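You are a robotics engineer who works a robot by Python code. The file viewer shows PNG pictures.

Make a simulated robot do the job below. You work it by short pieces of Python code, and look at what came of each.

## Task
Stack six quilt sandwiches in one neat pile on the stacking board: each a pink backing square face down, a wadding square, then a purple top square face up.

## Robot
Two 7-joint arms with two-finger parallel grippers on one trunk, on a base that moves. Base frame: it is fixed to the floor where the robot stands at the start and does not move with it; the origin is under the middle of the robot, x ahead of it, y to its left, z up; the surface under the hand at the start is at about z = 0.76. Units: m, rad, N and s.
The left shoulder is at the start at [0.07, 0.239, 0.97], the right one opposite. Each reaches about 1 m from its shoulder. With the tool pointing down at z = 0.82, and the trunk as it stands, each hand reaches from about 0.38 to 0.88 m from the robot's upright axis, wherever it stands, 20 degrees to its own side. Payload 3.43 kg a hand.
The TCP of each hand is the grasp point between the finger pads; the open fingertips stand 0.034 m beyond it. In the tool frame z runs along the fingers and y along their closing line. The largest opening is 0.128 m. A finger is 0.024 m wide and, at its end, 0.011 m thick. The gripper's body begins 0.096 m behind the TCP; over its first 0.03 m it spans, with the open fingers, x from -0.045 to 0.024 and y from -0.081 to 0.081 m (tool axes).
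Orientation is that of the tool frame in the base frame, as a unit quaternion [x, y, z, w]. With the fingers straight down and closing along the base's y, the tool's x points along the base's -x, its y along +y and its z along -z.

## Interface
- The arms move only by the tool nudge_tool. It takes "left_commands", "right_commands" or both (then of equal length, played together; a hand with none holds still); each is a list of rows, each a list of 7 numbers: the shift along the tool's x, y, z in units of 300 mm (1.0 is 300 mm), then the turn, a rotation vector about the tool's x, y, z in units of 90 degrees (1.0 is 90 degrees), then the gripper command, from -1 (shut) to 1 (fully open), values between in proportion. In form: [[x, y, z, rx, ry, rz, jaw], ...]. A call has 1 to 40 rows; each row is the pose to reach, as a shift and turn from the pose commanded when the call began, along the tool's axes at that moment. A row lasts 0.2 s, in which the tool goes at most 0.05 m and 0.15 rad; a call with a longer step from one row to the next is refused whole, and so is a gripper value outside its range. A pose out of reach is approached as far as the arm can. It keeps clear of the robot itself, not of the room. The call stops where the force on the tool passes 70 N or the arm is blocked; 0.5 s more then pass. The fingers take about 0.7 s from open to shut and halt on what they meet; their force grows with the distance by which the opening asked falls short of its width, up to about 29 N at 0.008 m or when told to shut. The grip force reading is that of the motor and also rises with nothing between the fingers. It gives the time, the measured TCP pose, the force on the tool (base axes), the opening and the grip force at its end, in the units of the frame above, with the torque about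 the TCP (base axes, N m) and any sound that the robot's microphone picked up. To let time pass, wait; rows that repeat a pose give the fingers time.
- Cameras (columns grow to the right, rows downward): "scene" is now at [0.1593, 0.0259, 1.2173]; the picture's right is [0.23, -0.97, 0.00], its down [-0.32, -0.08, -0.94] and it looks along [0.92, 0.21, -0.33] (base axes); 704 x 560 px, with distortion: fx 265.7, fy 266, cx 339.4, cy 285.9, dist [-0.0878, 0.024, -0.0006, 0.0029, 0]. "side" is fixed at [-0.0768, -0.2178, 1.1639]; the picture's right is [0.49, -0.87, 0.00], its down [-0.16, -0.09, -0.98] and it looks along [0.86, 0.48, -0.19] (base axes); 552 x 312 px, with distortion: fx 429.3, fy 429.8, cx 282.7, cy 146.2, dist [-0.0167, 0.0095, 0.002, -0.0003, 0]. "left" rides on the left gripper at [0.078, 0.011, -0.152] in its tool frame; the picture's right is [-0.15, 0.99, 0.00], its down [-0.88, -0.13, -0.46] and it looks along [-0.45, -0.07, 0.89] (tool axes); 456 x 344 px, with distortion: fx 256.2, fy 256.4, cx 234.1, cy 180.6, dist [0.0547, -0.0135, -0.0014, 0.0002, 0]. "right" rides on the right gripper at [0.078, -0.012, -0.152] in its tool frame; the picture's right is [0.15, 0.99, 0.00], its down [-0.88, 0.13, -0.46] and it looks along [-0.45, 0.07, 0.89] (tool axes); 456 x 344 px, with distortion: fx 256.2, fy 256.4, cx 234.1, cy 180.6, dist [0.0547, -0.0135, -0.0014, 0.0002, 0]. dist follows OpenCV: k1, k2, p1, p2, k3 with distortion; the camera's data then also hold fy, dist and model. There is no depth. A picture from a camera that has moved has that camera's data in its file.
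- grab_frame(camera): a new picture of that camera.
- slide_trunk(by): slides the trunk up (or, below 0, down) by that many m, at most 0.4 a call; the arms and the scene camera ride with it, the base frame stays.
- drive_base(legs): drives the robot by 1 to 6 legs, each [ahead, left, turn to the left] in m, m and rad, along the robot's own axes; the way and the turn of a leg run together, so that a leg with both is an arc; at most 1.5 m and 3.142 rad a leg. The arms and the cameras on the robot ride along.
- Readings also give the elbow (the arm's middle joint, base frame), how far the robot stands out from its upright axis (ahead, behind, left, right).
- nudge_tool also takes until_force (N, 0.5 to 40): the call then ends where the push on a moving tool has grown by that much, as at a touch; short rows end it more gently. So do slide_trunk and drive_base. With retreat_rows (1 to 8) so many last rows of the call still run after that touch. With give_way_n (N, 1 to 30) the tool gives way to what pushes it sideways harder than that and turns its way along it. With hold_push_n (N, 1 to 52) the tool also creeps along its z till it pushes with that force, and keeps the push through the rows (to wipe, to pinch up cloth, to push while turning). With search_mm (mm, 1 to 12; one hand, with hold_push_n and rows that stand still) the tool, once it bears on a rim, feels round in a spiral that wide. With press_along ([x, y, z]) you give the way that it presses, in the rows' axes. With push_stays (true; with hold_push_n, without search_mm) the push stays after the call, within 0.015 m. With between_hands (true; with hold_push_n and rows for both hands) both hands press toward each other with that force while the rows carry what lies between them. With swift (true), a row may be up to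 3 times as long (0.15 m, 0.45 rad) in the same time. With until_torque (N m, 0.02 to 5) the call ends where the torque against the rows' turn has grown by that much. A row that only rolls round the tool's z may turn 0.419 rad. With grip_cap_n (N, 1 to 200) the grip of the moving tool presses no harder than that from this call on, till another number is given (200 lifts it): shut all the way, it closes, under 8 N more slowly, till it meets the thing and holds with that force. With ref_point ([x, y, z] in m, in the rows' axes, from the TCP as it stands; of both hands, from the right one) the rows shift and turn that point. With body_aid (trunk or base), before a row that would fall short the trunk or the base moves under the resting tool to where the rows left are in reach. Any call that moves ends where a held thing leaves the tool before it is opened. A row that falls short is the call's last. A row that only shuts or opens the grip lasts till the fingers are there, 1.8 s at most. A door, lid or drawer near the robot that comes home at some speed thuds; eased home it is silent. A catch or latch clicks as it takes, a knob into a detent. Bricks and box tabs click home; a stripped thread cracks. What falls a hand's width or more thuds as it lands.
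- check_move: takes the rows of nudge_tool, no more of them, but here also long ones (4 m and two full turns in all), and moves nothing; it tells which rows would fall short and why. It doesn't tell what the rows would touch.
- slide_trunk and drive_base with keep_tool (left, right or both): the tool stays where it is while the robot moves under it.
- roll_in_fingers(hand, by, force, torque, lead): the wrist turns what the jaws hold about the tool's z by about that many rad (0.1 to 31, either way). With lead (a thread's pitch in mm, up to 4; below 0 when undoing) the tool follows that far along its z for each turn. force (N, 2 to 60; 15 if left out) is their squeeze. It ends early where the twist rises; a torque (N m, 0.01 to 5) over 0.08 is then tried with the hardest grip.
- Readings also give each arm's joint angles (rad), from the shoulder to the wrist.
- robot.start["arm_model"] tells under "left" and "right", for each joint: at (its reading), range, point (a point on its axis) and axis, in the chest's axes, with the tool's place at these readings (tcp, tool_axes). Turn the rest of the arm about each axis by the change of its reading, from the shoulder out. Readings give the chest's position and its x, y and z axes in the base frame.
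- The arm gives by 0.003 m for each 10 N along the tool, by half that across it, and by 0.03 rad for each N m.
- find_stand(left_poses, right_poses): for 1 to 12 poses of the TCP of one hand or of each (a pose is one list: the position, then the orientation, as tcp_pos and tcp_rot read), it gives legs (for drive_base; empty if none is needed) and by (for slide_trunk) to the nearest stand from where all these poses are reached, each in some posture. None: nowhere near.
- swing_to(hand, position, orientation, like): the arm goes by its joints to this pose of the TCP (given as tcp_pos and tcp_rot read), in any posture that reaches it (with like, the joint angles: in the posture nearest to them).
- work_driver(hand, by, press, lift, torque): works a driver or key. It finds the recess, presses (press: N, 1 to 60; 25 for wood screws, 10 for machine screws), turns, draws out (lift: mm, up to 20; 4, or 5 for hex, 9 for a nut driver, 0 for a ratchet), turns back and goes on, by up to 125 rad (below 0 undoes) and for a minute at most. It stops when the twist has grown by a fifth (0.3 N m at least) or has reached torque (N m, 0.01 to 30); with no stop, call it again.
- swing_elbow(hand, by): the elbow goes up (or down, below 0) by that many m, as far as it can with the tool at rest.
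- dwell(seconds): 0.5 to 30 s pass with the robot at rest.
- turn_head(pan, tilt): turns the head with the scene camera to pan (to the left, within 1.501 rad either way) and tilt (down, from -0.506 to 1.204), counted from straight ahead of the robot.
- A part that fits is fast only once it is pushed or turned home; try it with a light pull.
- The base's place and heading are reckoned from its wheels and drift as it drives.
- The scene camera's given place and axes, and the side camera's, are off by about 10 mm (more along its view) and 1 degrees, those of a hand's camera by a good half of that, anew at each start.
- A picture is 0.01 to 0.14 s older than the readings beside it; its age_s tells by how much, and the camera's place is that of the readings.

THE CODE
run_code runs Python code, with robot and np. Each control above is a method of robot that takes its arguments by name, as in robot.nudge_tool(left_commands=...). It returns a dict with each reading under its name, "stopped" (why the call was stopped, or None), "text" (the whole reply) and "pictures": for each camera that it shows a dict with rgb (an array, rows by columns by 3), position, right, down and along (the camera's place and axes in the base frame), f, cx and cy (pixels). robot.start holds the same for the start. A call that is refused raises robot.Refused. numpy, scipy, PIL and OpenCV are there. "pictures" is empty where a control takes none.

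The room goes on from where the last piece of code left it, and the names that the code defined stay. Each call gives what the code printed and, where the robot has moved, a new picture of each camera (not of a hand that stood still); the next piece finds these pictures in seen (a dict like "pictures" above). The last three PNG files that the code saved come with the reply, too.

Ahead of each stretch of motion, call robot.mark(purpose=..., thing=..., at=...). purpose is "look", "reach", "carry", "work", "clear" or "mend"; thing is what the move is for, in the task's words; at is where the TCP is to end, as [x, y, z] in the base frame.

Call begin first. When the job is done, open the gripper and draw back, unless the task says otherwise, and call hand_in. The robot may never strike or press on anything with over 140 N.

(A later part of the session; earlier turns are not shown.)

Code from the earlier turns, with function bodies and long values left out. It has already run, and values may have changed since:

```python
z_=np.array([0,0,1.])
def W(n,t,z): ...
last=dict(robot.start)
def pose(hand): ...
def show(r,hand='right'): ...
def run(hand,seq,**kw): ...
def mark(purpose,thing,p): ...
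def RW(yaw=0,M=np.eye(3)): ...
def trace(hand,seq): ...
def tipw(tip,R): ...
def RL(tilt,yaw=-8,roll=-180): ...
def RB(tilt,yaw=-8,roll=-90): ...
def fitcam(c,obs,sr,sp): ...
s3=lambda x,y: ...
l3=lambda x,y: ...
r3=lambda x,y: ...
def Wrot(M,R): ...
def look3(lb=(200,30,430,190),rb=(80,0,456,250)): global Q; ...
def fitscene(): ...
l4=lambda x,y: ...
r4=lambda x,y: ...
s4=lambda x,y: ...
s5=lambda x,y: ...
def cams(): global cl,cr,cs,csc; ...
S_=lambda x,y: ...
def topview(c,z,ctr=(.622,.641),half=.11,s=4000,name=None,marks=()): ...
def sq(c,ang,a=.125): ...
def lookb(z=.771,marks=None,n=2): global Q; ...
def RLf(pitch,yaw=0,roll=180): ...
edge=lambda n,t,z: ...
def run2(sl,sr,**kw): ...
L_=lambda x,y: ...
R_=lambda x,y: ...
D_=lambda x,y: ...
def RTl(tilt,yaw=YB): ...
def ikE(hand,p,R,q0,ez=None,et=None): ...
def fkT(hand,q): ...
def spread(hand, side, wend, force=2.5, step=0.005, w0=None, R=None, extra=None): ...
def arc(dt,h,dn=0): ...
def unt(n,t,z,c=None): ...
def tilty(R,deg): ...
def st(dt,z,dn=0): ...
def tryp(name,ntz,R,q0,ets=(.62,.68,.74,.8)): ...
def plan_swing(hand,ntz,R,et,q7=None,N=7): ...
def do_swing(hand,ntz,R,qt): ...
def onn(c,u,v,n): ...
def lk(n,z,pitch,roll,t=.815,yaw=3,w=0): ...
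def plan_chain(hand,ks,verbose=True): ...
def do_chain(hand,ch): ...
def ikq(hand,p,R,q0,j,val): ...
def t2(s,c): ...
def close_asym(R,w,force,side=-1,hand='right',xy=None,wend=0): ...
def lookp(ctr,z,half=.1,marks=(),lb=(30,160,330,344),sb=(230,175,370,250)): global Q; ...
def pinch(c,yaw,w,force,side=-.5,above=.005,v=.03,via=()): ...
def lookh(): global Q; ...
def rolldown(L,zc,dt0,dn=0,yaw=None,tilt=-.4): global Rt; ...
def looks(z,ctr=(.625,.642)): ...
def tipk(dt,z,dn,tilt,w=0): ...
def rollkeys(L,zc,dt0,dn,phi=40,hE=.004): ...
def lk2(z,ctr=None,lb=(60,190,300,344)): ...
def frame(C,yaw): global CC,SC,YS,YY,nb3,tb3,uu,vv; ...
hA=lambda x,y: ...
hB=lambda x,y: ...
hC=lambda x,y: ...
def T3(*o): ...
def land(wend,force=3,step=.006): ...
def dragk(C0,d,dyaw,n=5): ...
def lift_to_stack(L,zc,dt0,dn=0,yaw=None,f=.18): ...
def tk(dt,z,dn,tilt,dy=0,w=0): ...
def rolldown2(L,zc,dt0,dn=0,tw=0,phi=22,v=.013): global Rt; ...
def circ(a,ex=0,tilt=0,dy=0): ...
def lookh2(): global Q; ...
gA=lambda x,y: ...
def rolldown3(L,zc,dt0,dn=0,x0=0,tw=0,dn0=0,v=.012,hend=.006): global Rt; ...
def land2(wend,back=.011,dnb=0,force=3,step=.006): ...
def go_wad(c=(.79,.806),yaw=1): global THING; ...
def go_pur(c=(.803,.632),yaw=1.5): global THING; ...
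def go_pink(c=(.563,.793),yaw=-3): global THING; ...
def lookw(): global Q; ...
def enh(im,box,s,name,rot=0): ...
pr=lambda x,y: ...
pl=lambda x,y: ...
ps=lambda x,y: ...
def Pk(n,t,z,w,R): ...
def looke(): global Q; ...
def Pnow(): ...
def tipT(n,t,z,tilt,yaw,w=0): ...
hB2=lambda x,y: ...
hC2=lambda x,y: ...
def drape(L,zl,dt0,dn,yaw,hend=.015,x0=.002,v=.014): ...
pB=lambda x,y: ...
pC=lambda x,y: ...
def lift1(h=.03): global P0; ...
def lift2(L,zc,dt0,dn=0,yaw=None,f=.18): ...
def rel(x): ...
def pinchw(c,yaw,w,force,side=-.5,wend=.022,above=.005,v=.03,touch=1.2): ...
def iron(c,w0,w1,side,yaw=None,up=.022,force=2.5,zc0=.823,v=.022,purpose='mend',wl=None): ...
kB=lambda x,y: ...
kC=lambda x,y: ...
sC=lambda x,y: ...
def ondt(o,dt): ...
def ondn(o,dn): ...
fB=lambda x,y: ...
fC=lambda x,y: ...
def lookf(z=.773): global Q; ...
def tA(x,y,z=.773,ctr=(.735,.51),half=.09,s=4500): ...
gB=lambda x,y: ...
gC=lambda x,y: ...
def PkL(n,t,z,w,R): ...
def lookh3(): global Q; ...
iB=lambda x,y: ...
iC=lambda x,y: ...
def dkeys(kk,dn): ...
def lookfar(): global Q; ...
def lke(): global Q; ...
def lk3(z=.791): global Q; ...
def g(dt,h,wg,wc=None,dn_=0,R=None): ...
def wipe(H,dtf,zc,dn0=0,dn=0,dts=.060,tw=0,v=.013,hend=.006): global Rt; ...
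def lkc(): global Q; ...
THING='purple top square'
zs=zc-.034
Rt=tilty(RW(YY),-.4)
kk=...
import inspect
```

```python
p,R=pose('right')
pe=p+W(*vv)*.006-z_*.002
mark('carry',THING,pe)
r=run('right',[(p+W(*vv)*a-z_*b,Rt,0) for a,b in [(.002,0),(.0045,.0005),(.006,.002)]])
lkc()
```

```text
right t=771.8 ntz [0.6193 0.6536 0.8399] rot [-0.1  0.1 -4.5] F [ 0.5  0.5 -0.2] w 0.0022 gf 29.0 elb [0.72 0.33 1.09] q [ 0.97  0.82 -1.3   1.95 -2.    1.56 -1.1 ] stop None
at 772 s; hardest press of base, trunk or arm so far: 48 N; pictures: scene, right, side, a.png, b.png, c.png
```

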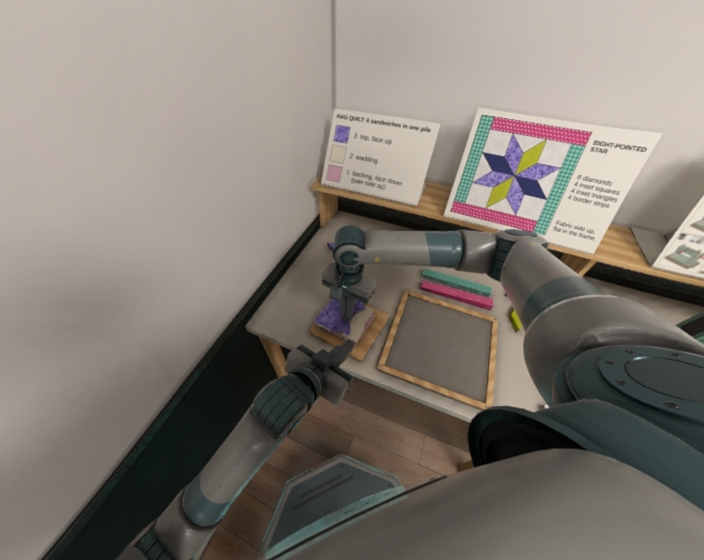

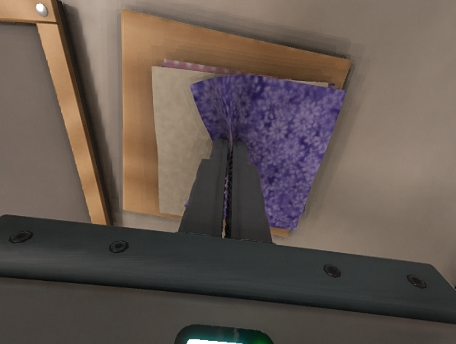

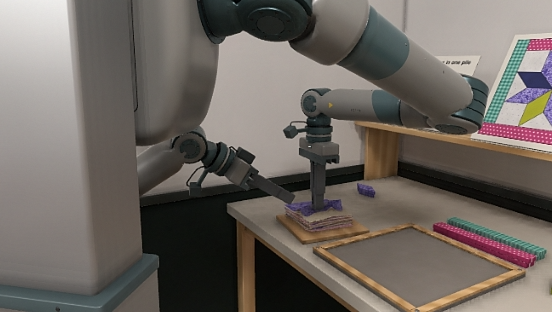

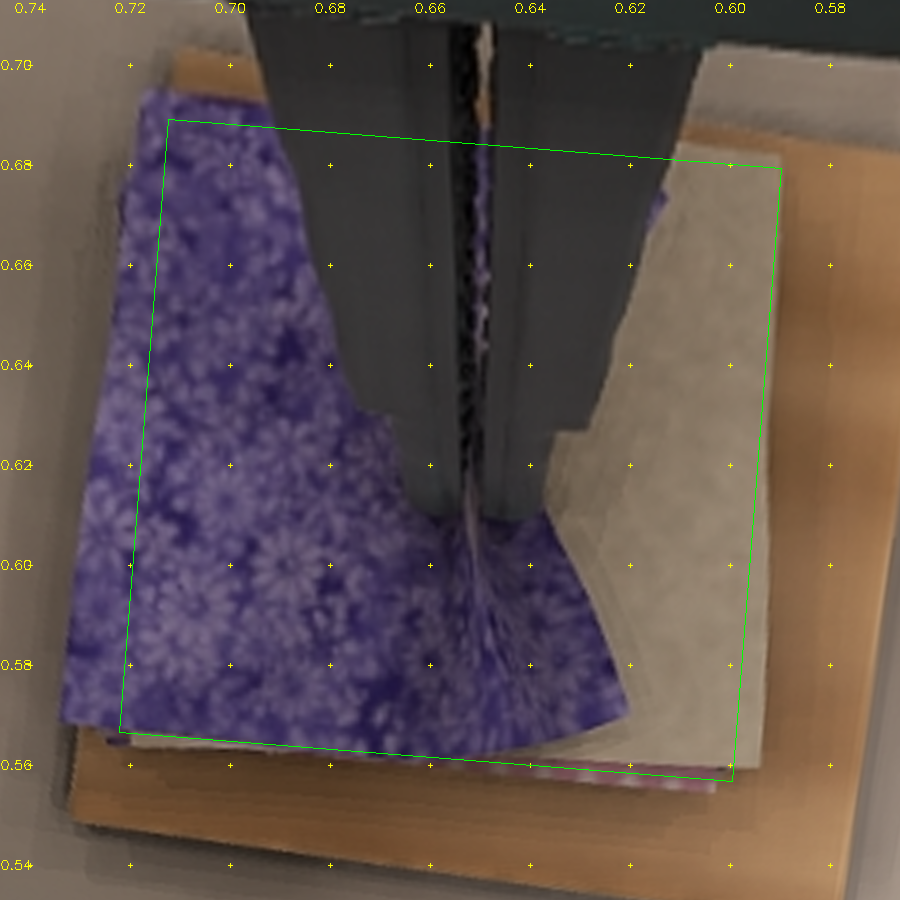

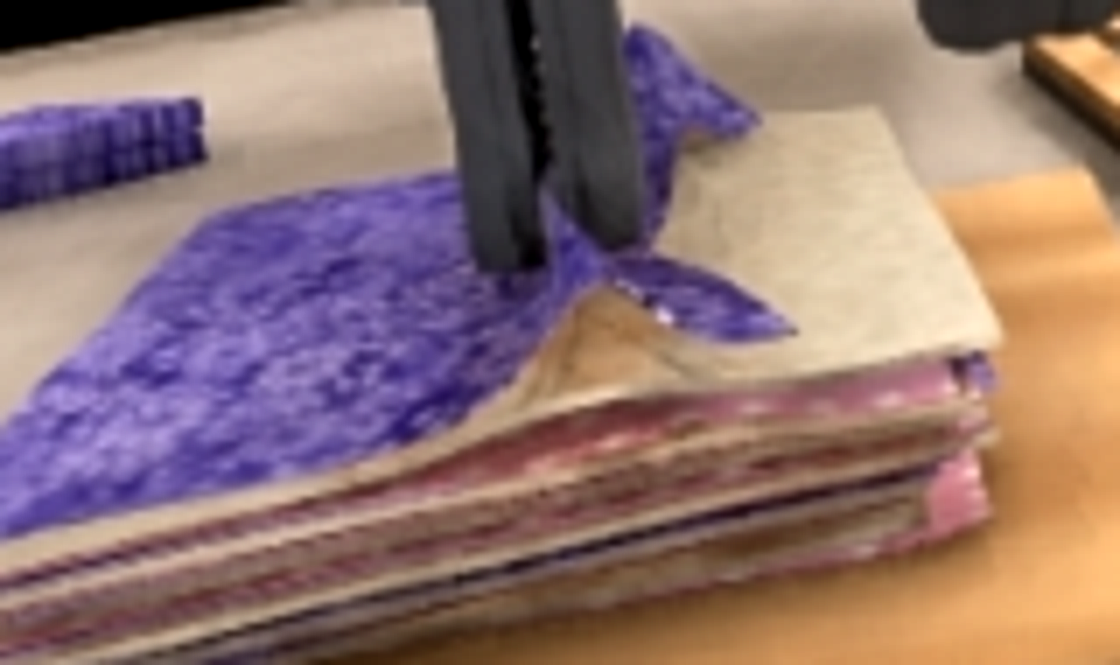

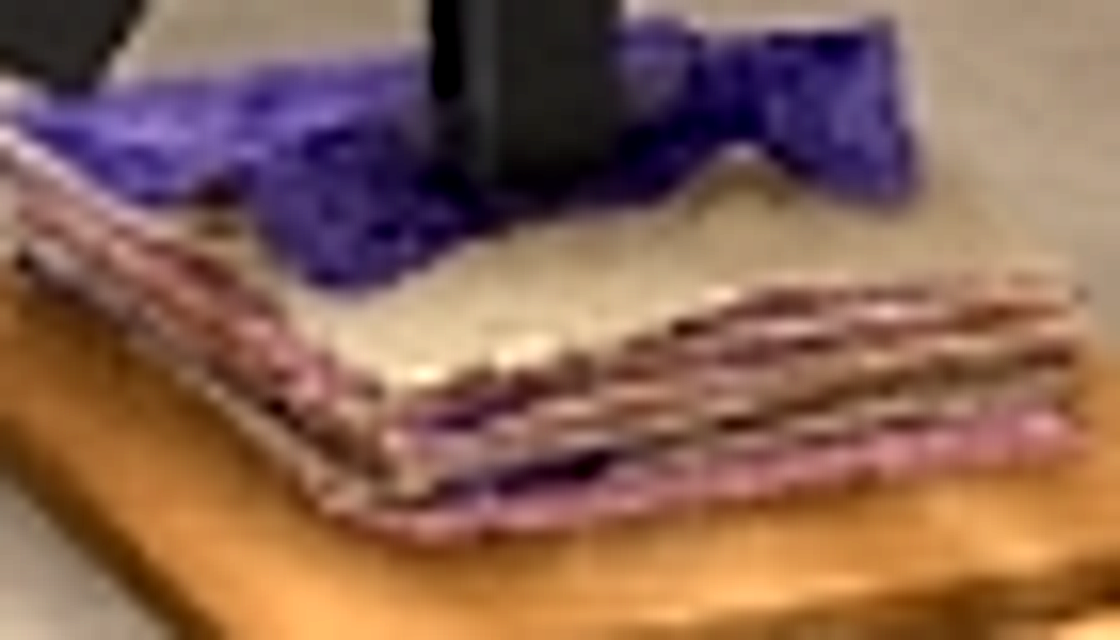

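```python
p,R=pose('right')
Ra=tilty(RW(YY+1.5),-.4);Rb=tilty(RW(YY+3),-.4)
pe=p-z_*.006-W(*vv)*.001
mark('carry',THING,pe)
r=run('right',[(p-z_*.0015,Ra,0),(p-z_*.003-W(*vv)*.001,Rb,0),(p-z_*.011-W(*vv)*.001,Rb,0)],until_force=1.3)
lkc()
```

```text
right t=773.3 ntz [0.6198 0.6519 0.8328] rot [-0.5  0.2 -1.6] F [-1.  -0.1  0.3] w 0.0022 gf 28.8 elb [0.71 0.33 1.09] q [ 0.97  0.81 -1.31  1.94 -2.01  1.55 -1.16] stop stopped in row 3 (right hand): the force on the tool changed by as much as was asked; the commanded pose now lies on the row's line, as far along as the tool got
at 773 s; hardest press of base, trunk or arm so far: 48 N; pictures: scene, right, side, a.png, b.png, c.png
```

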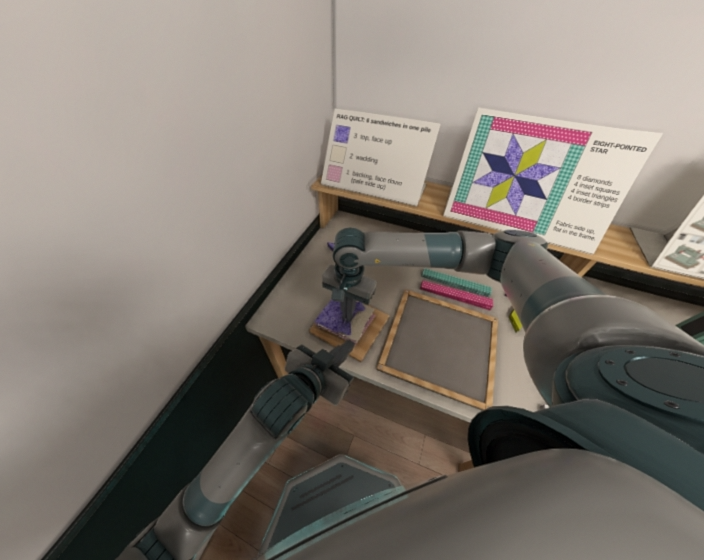

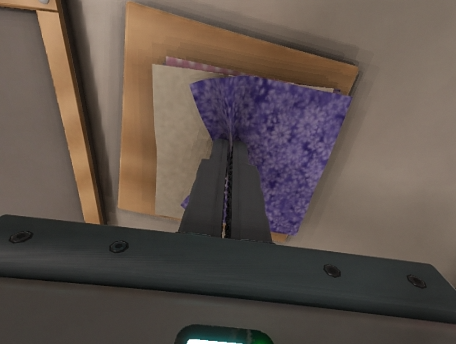

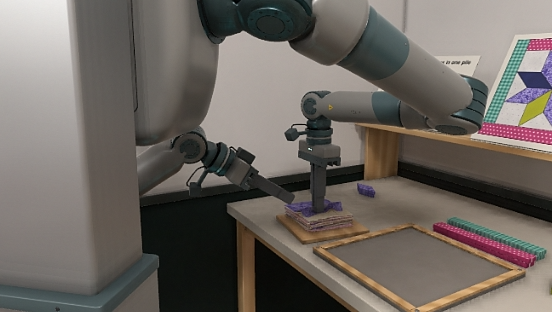

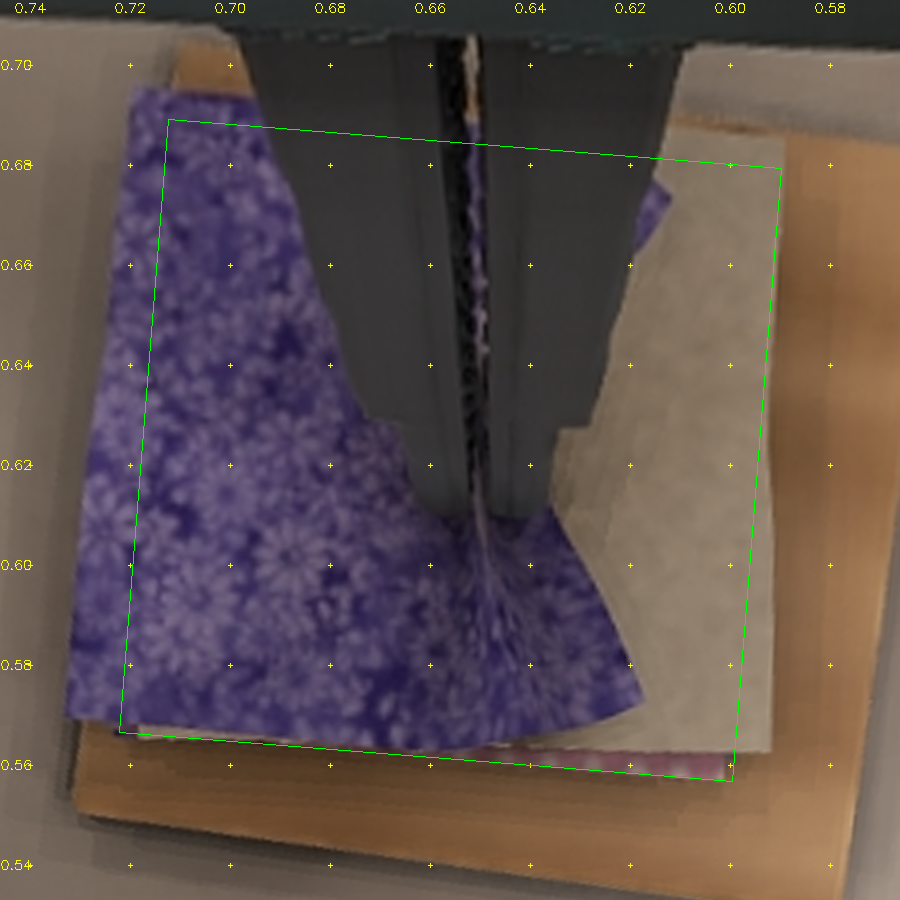

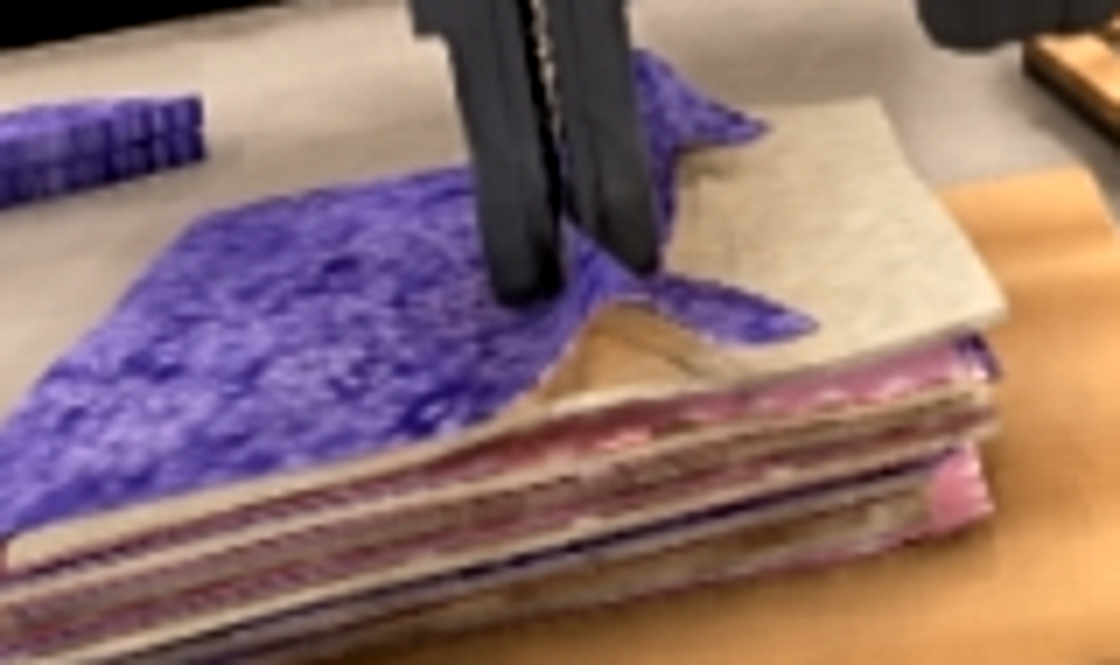

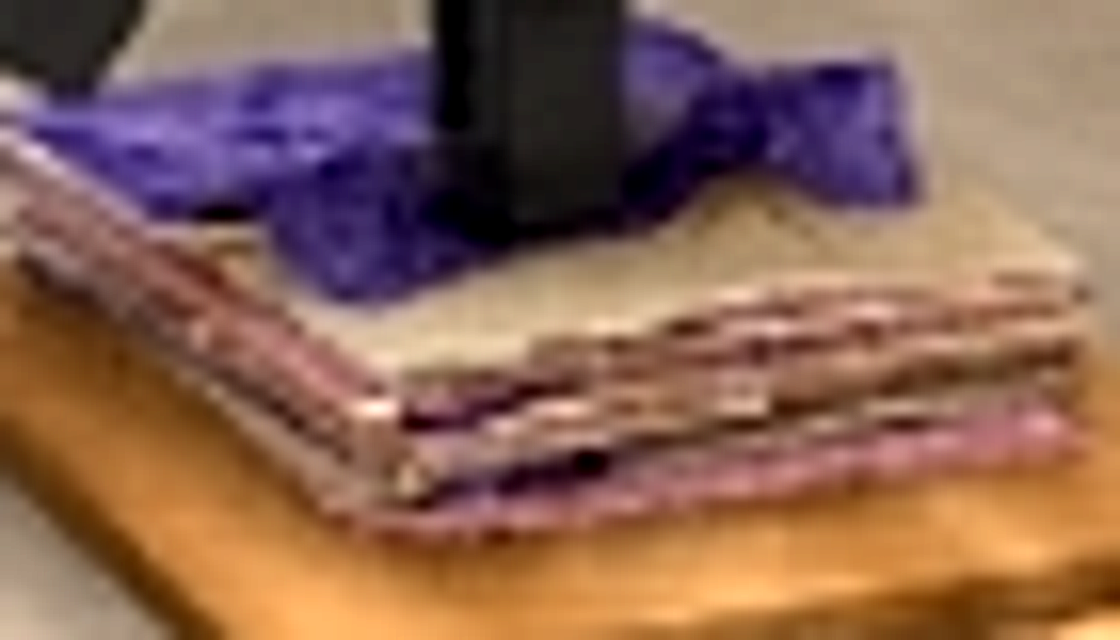

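```python
p,R=pose('right')
mark('work',THING,p-Rb[:,1]*.017)
r=spread('right',-1,.036,force=2.6,step=.006,R=Rb)
lkc()
```

```text
right t=775.1 ntz [0.6193 0.635  0.833 ] rot [-0.4 -0.1 -1.6] F [0.7 0.9 3.1] w 0.0356 gf 0.0 elb [0.72 0.31 1.1 ] q [ 0.96  0.85 -1.31  1.98 -2.02  1.54 -1.15] stop None
at 775 s; hardest press of base, trunk or arm so far: 48 N; pictures: scene, right, side, a.png, b.png, c.png
```

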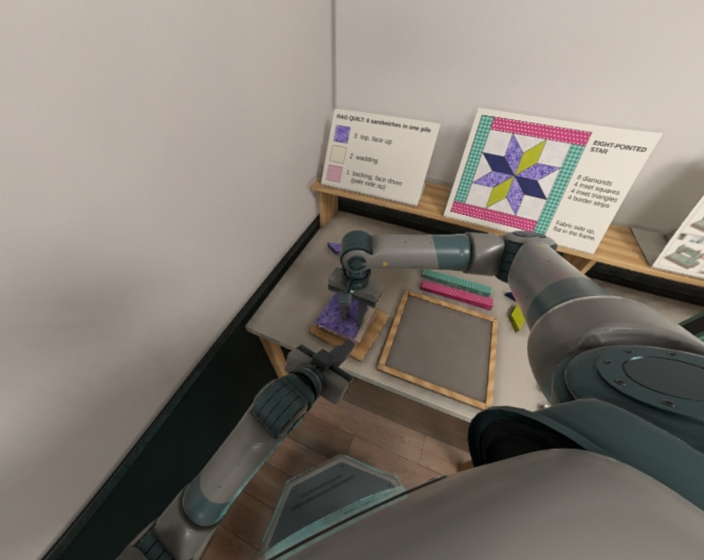

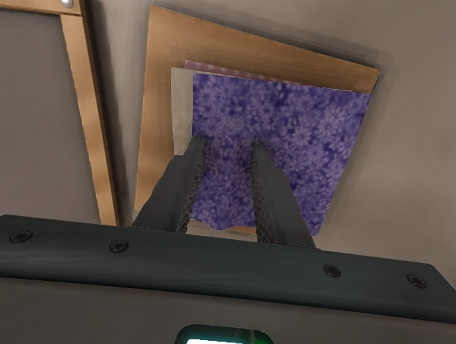

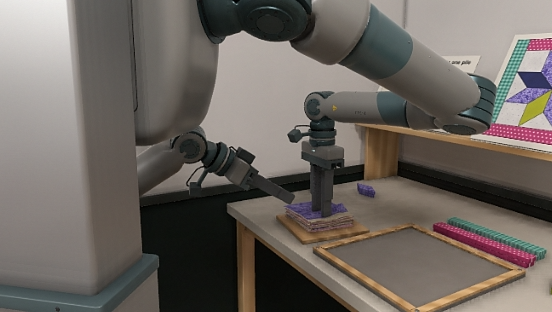

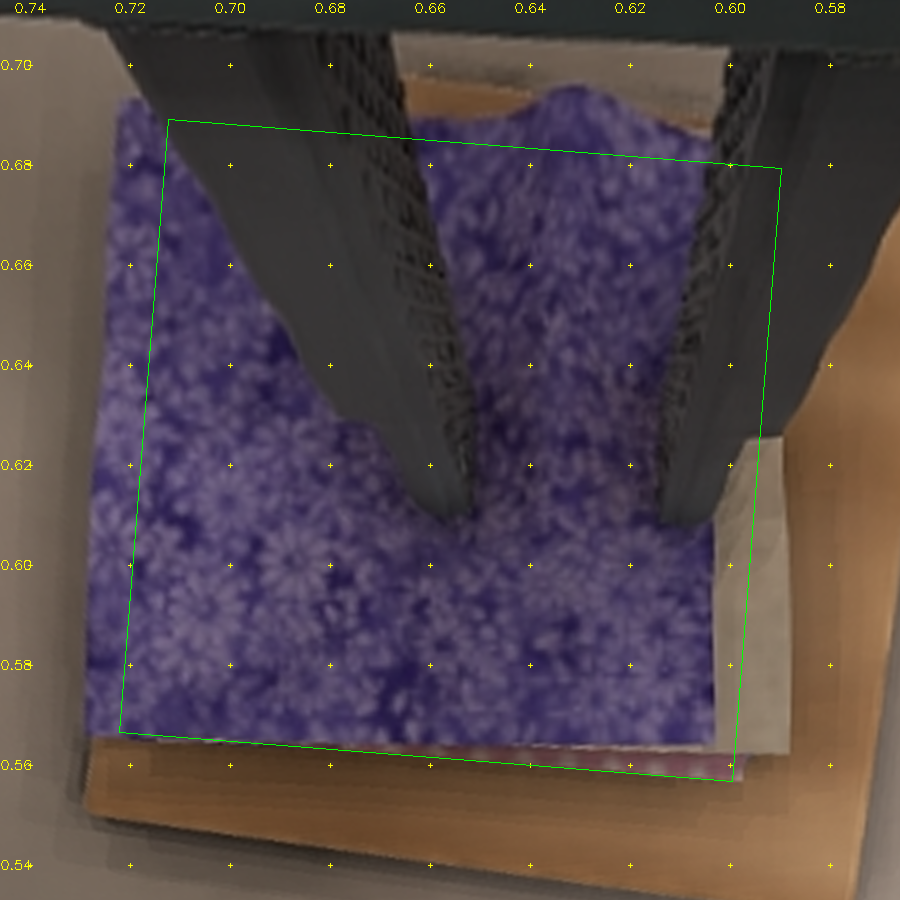

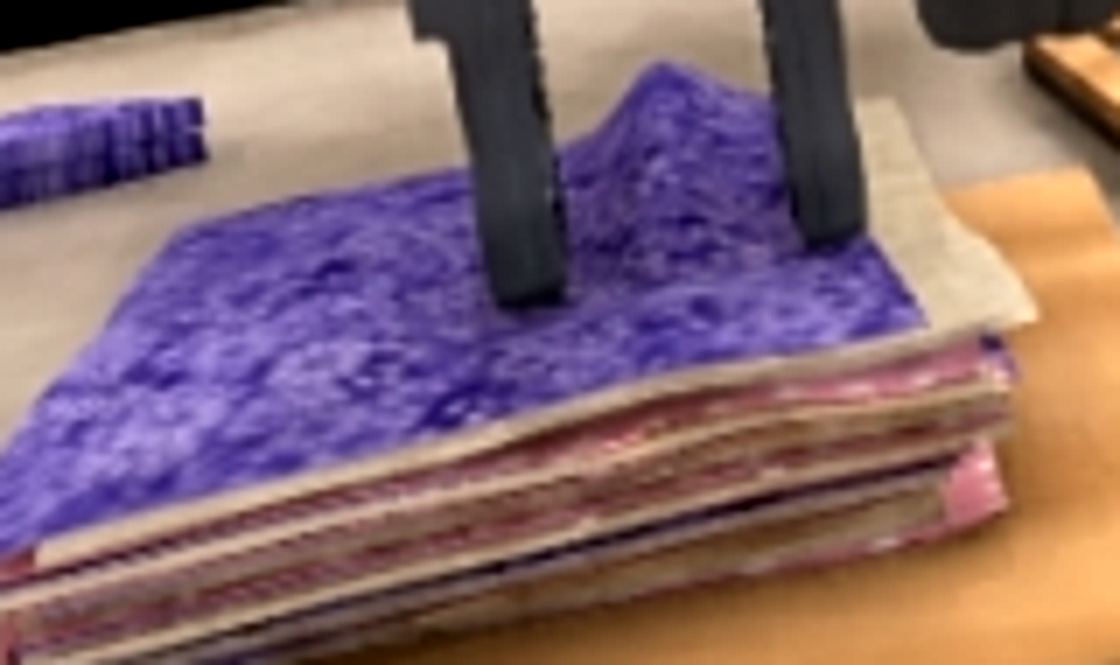

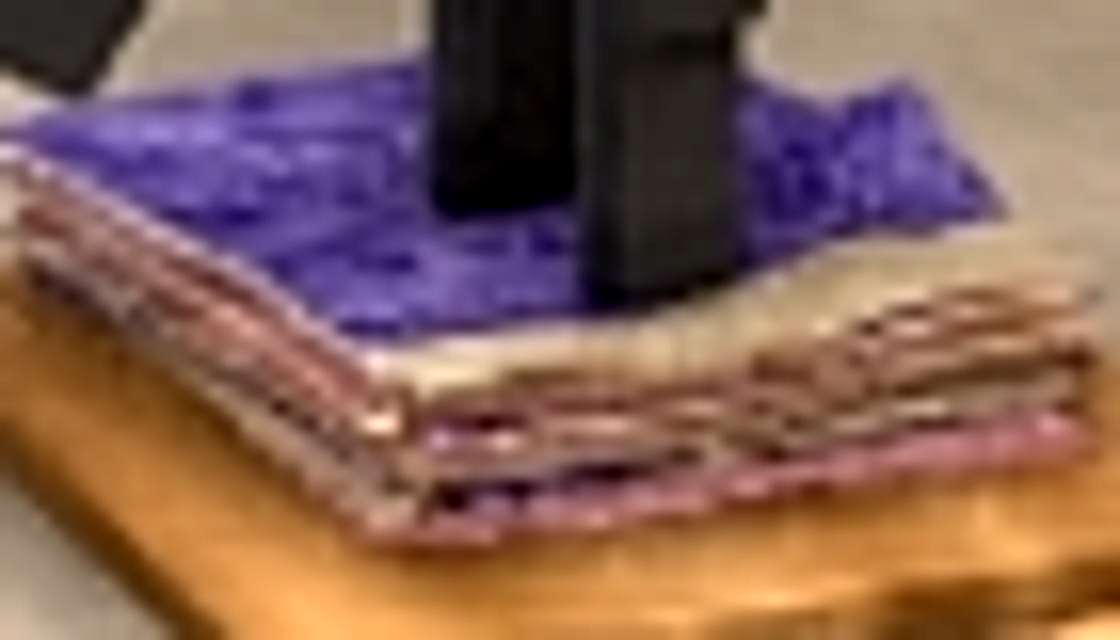

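```python
p,R=pose('right');Rs=RW(YY+3);Rw=tilty(Rs,-.7)
mark('work',THING,p-Rw[:,1]*.011)
r=spread('right',+1,.0245,force=2.4,step=.004,R=Rw)
lkc()
```

```text
right t=776.4 ntz [0.62   0.6302 0.8318] rot [-0.6 -0.2 -1.5] F [0.6 0.2 2.5] w 0.0244 gf 0.3 elb [0.72 0.31 1.1 ] q [ 0.95  0.86 -1.31  2.   -2.02  1.54 -1.14] stop None
at 776 s; hardest press of base, trunk or arm so far: 48 N; pictures: scene, right, side, a.png, b.png, c.png
```

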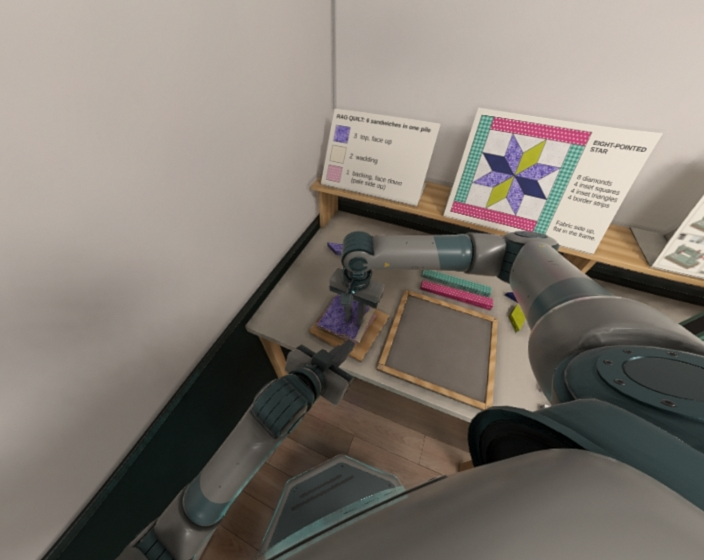

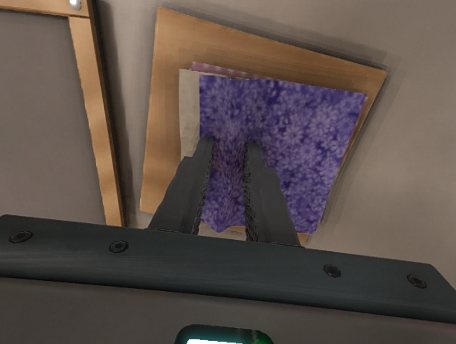

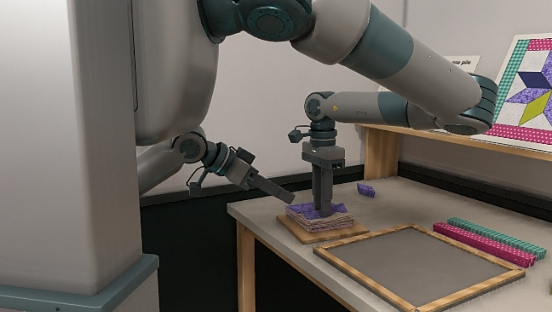

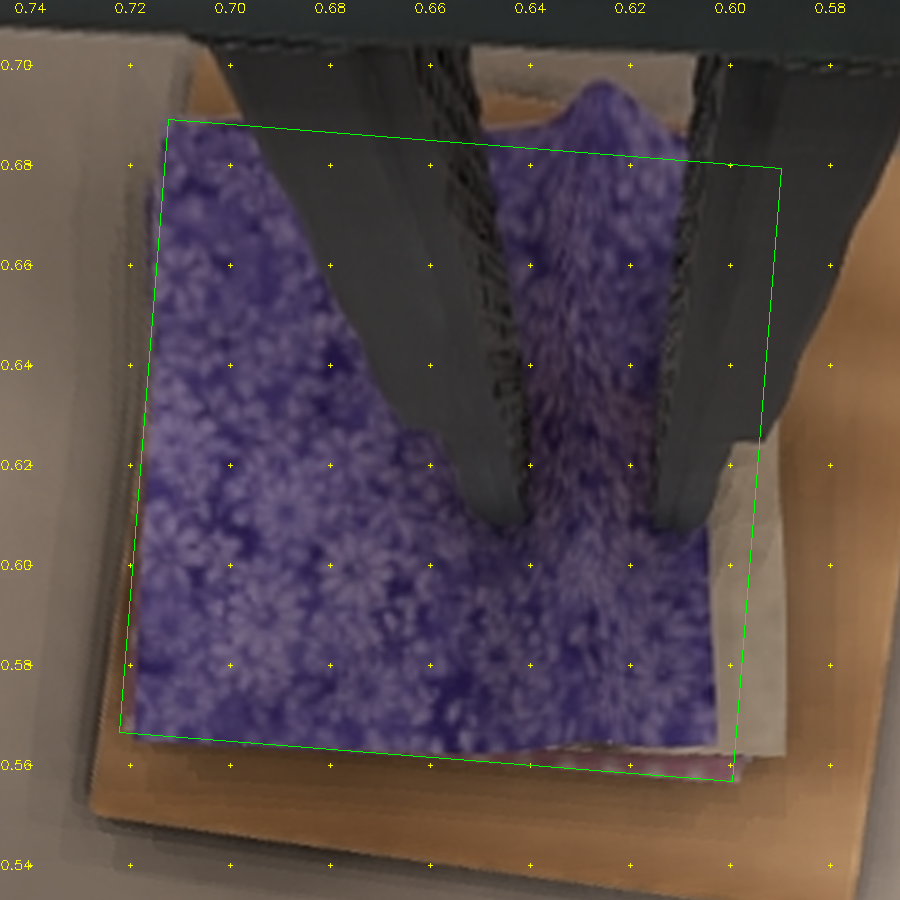

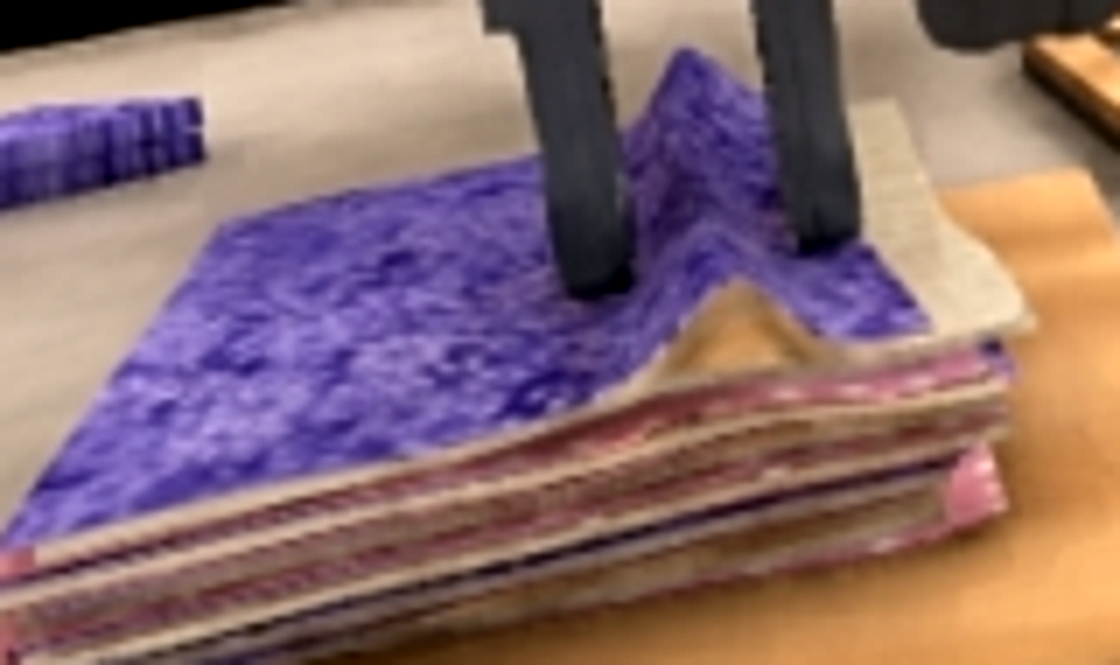

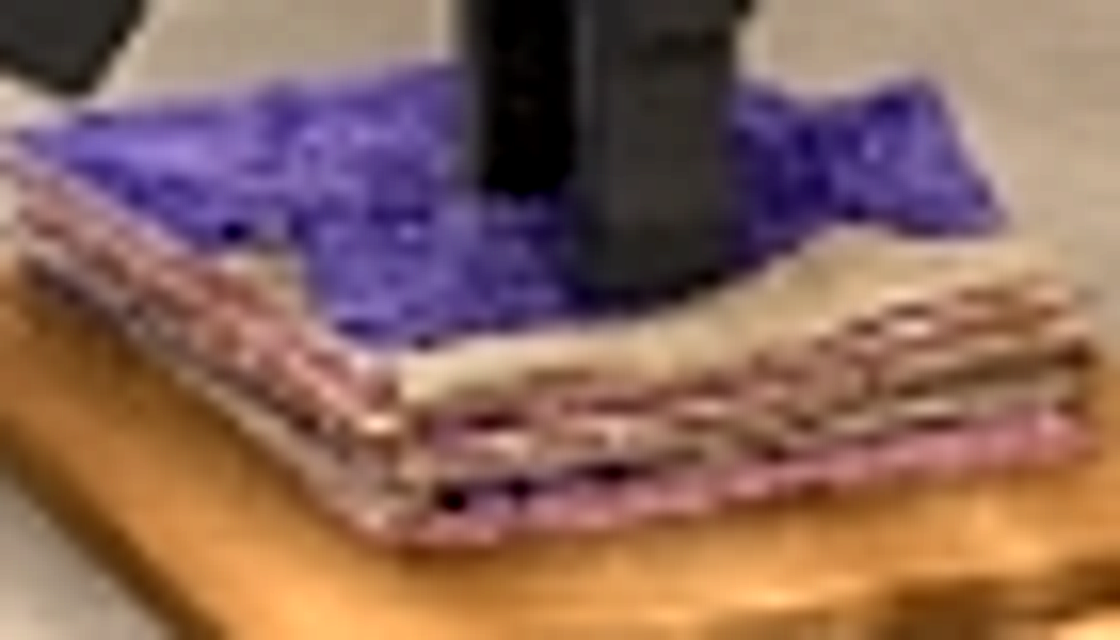

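```python
p,R=pose('right')
mark('work',THING,p-Rw[:,1]*.0065)
r=spread('right',-1,.0375,force=2.5,step=.0045,R=tilty(Rs,-.5))
lkc()
```

```text
right t=777.4 ntz [0.6182 0.624  0.8328] rot [-0.4  0.  -1.6] F [0.8 0.3 1.5] w 0.0375 gf 0.1 elb [0.72 0.3  1.1 ] q [ 0.95  0.87 -1.31  2.01 -2.02  1.54 -1.15] stop None
at 777 s; hardest press of base, trunk or arm so far: 48 N; pictures: scene, right, side, a.png, b.png, c.png
```

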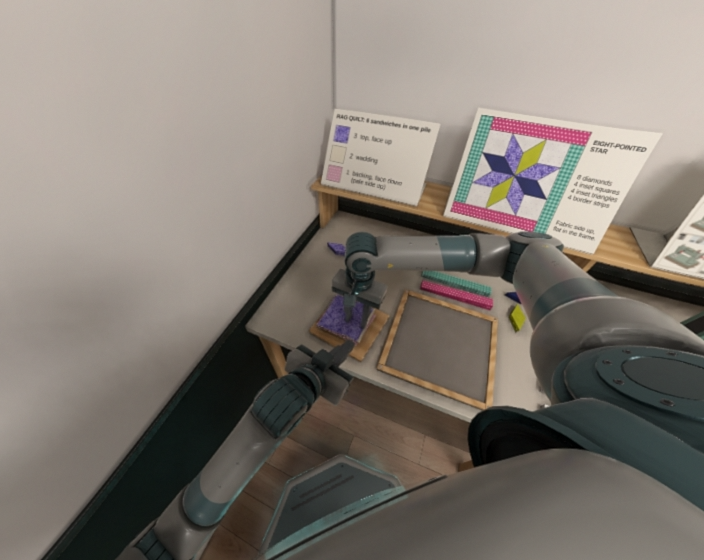

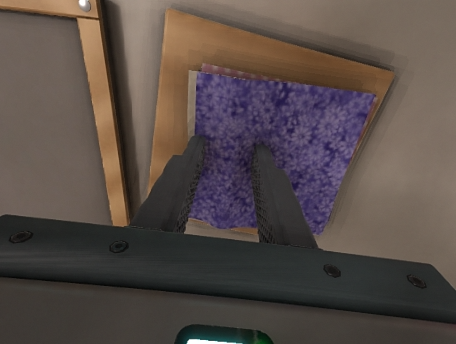

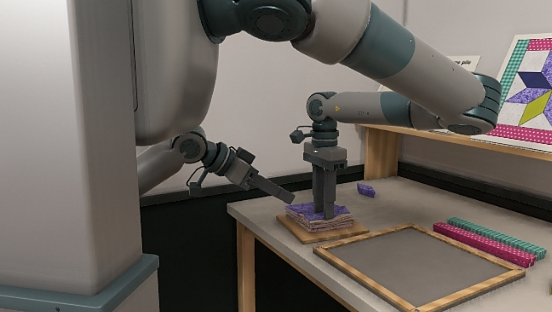

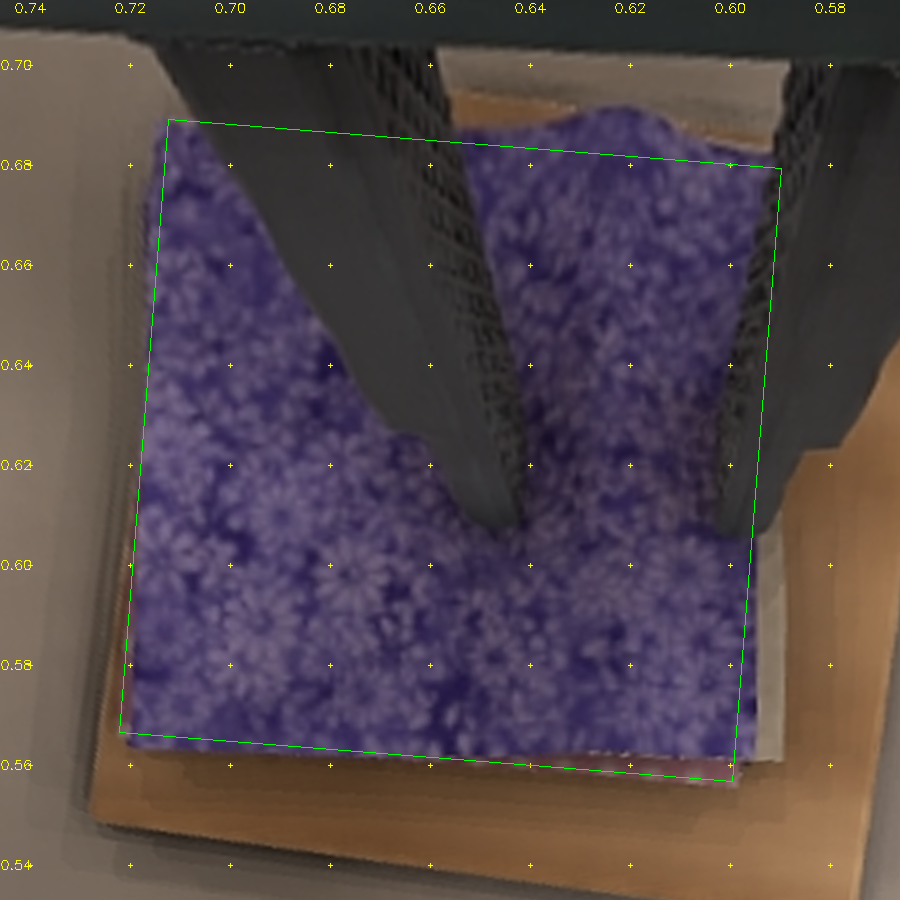

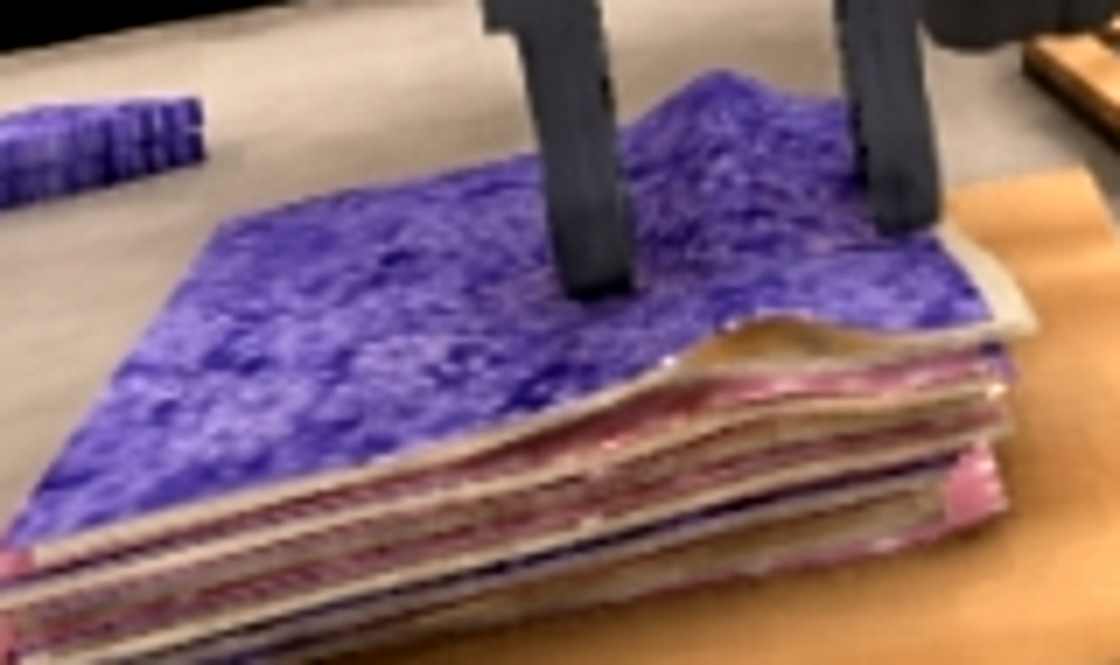

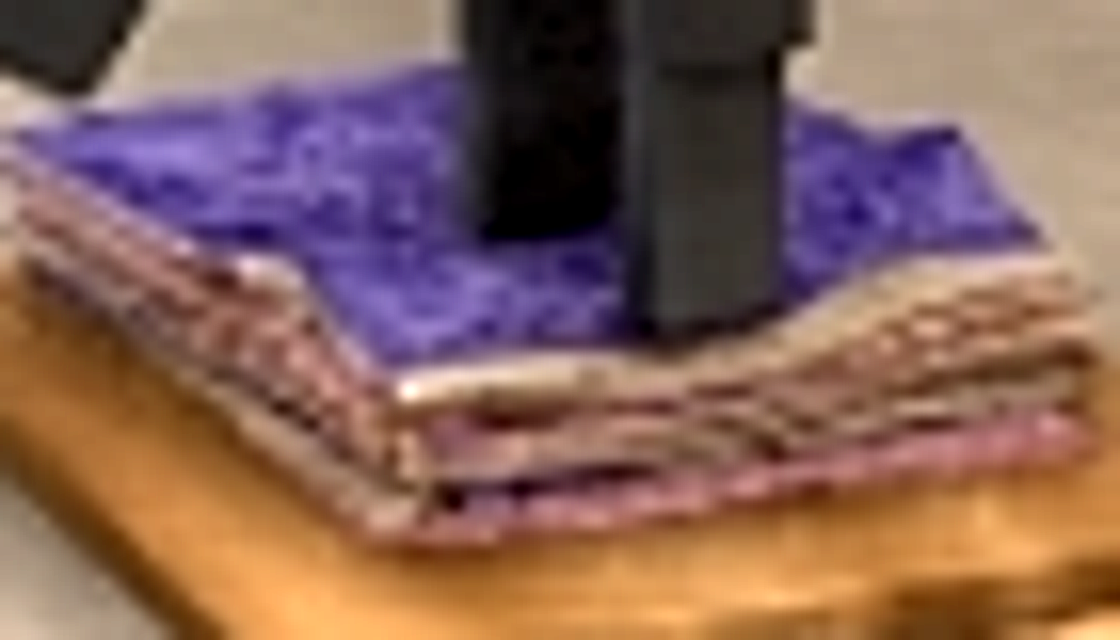

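```python
Rs=iron((.660,.629),.034,.046,-1,yaw=-3,up=.020,zc0=.834,purpose='work')
p,R=pose('right');mark('work',THING,p-Rs[:,1]*.006)
r=spread('right',-1,.046,force=2.5,step=.004,R=tilty(Rs,-.5))
lkc()
```

```text
right t=779.0 ntz [0.6613 0.6272 0.8418] rot [-0.5  0.2 -2.9] F [-0.4 -0.   0.3] w 0.0338 gf 0.1 elb [0.73 0.3  1.11] q [ 0.97  0.9  -1.28  1.92 -1.97  1.52 -1.24] stop None
right t=780.3 ntz [0.6597 0.6287 0.8331] rot [-0.3  0.  -2.9] F [ 0.5 -0.6  1. ] w 0.0336 gf 0.2 elb [0.72 0.3  1.11] q [ 0.96  0.89 -1.29  1.91 -1.99  1.51 -1.24] stop stopped in row 1 (right hand): the force on the tool changed by as much as was asked; the commanded pose now lies on the row's line, as far along as the tool got
contact 0.8331
right t=786.2 ntz [0.6607 0.6225 0.8322] rot [-0.2  0.2 -2.9] F [0.6 1.  1. ] w 0.0459 gf 0.3 elb [0.72 0.29 1.11] q [ 0.96  0.91 -1.28  1.92 -1.99  1.5  -1.24] stop None
at 786 s; hardest press of base, trunk or arm so far: 48 N; pictures: scene, right, side, a.png, b.png, c.png
```

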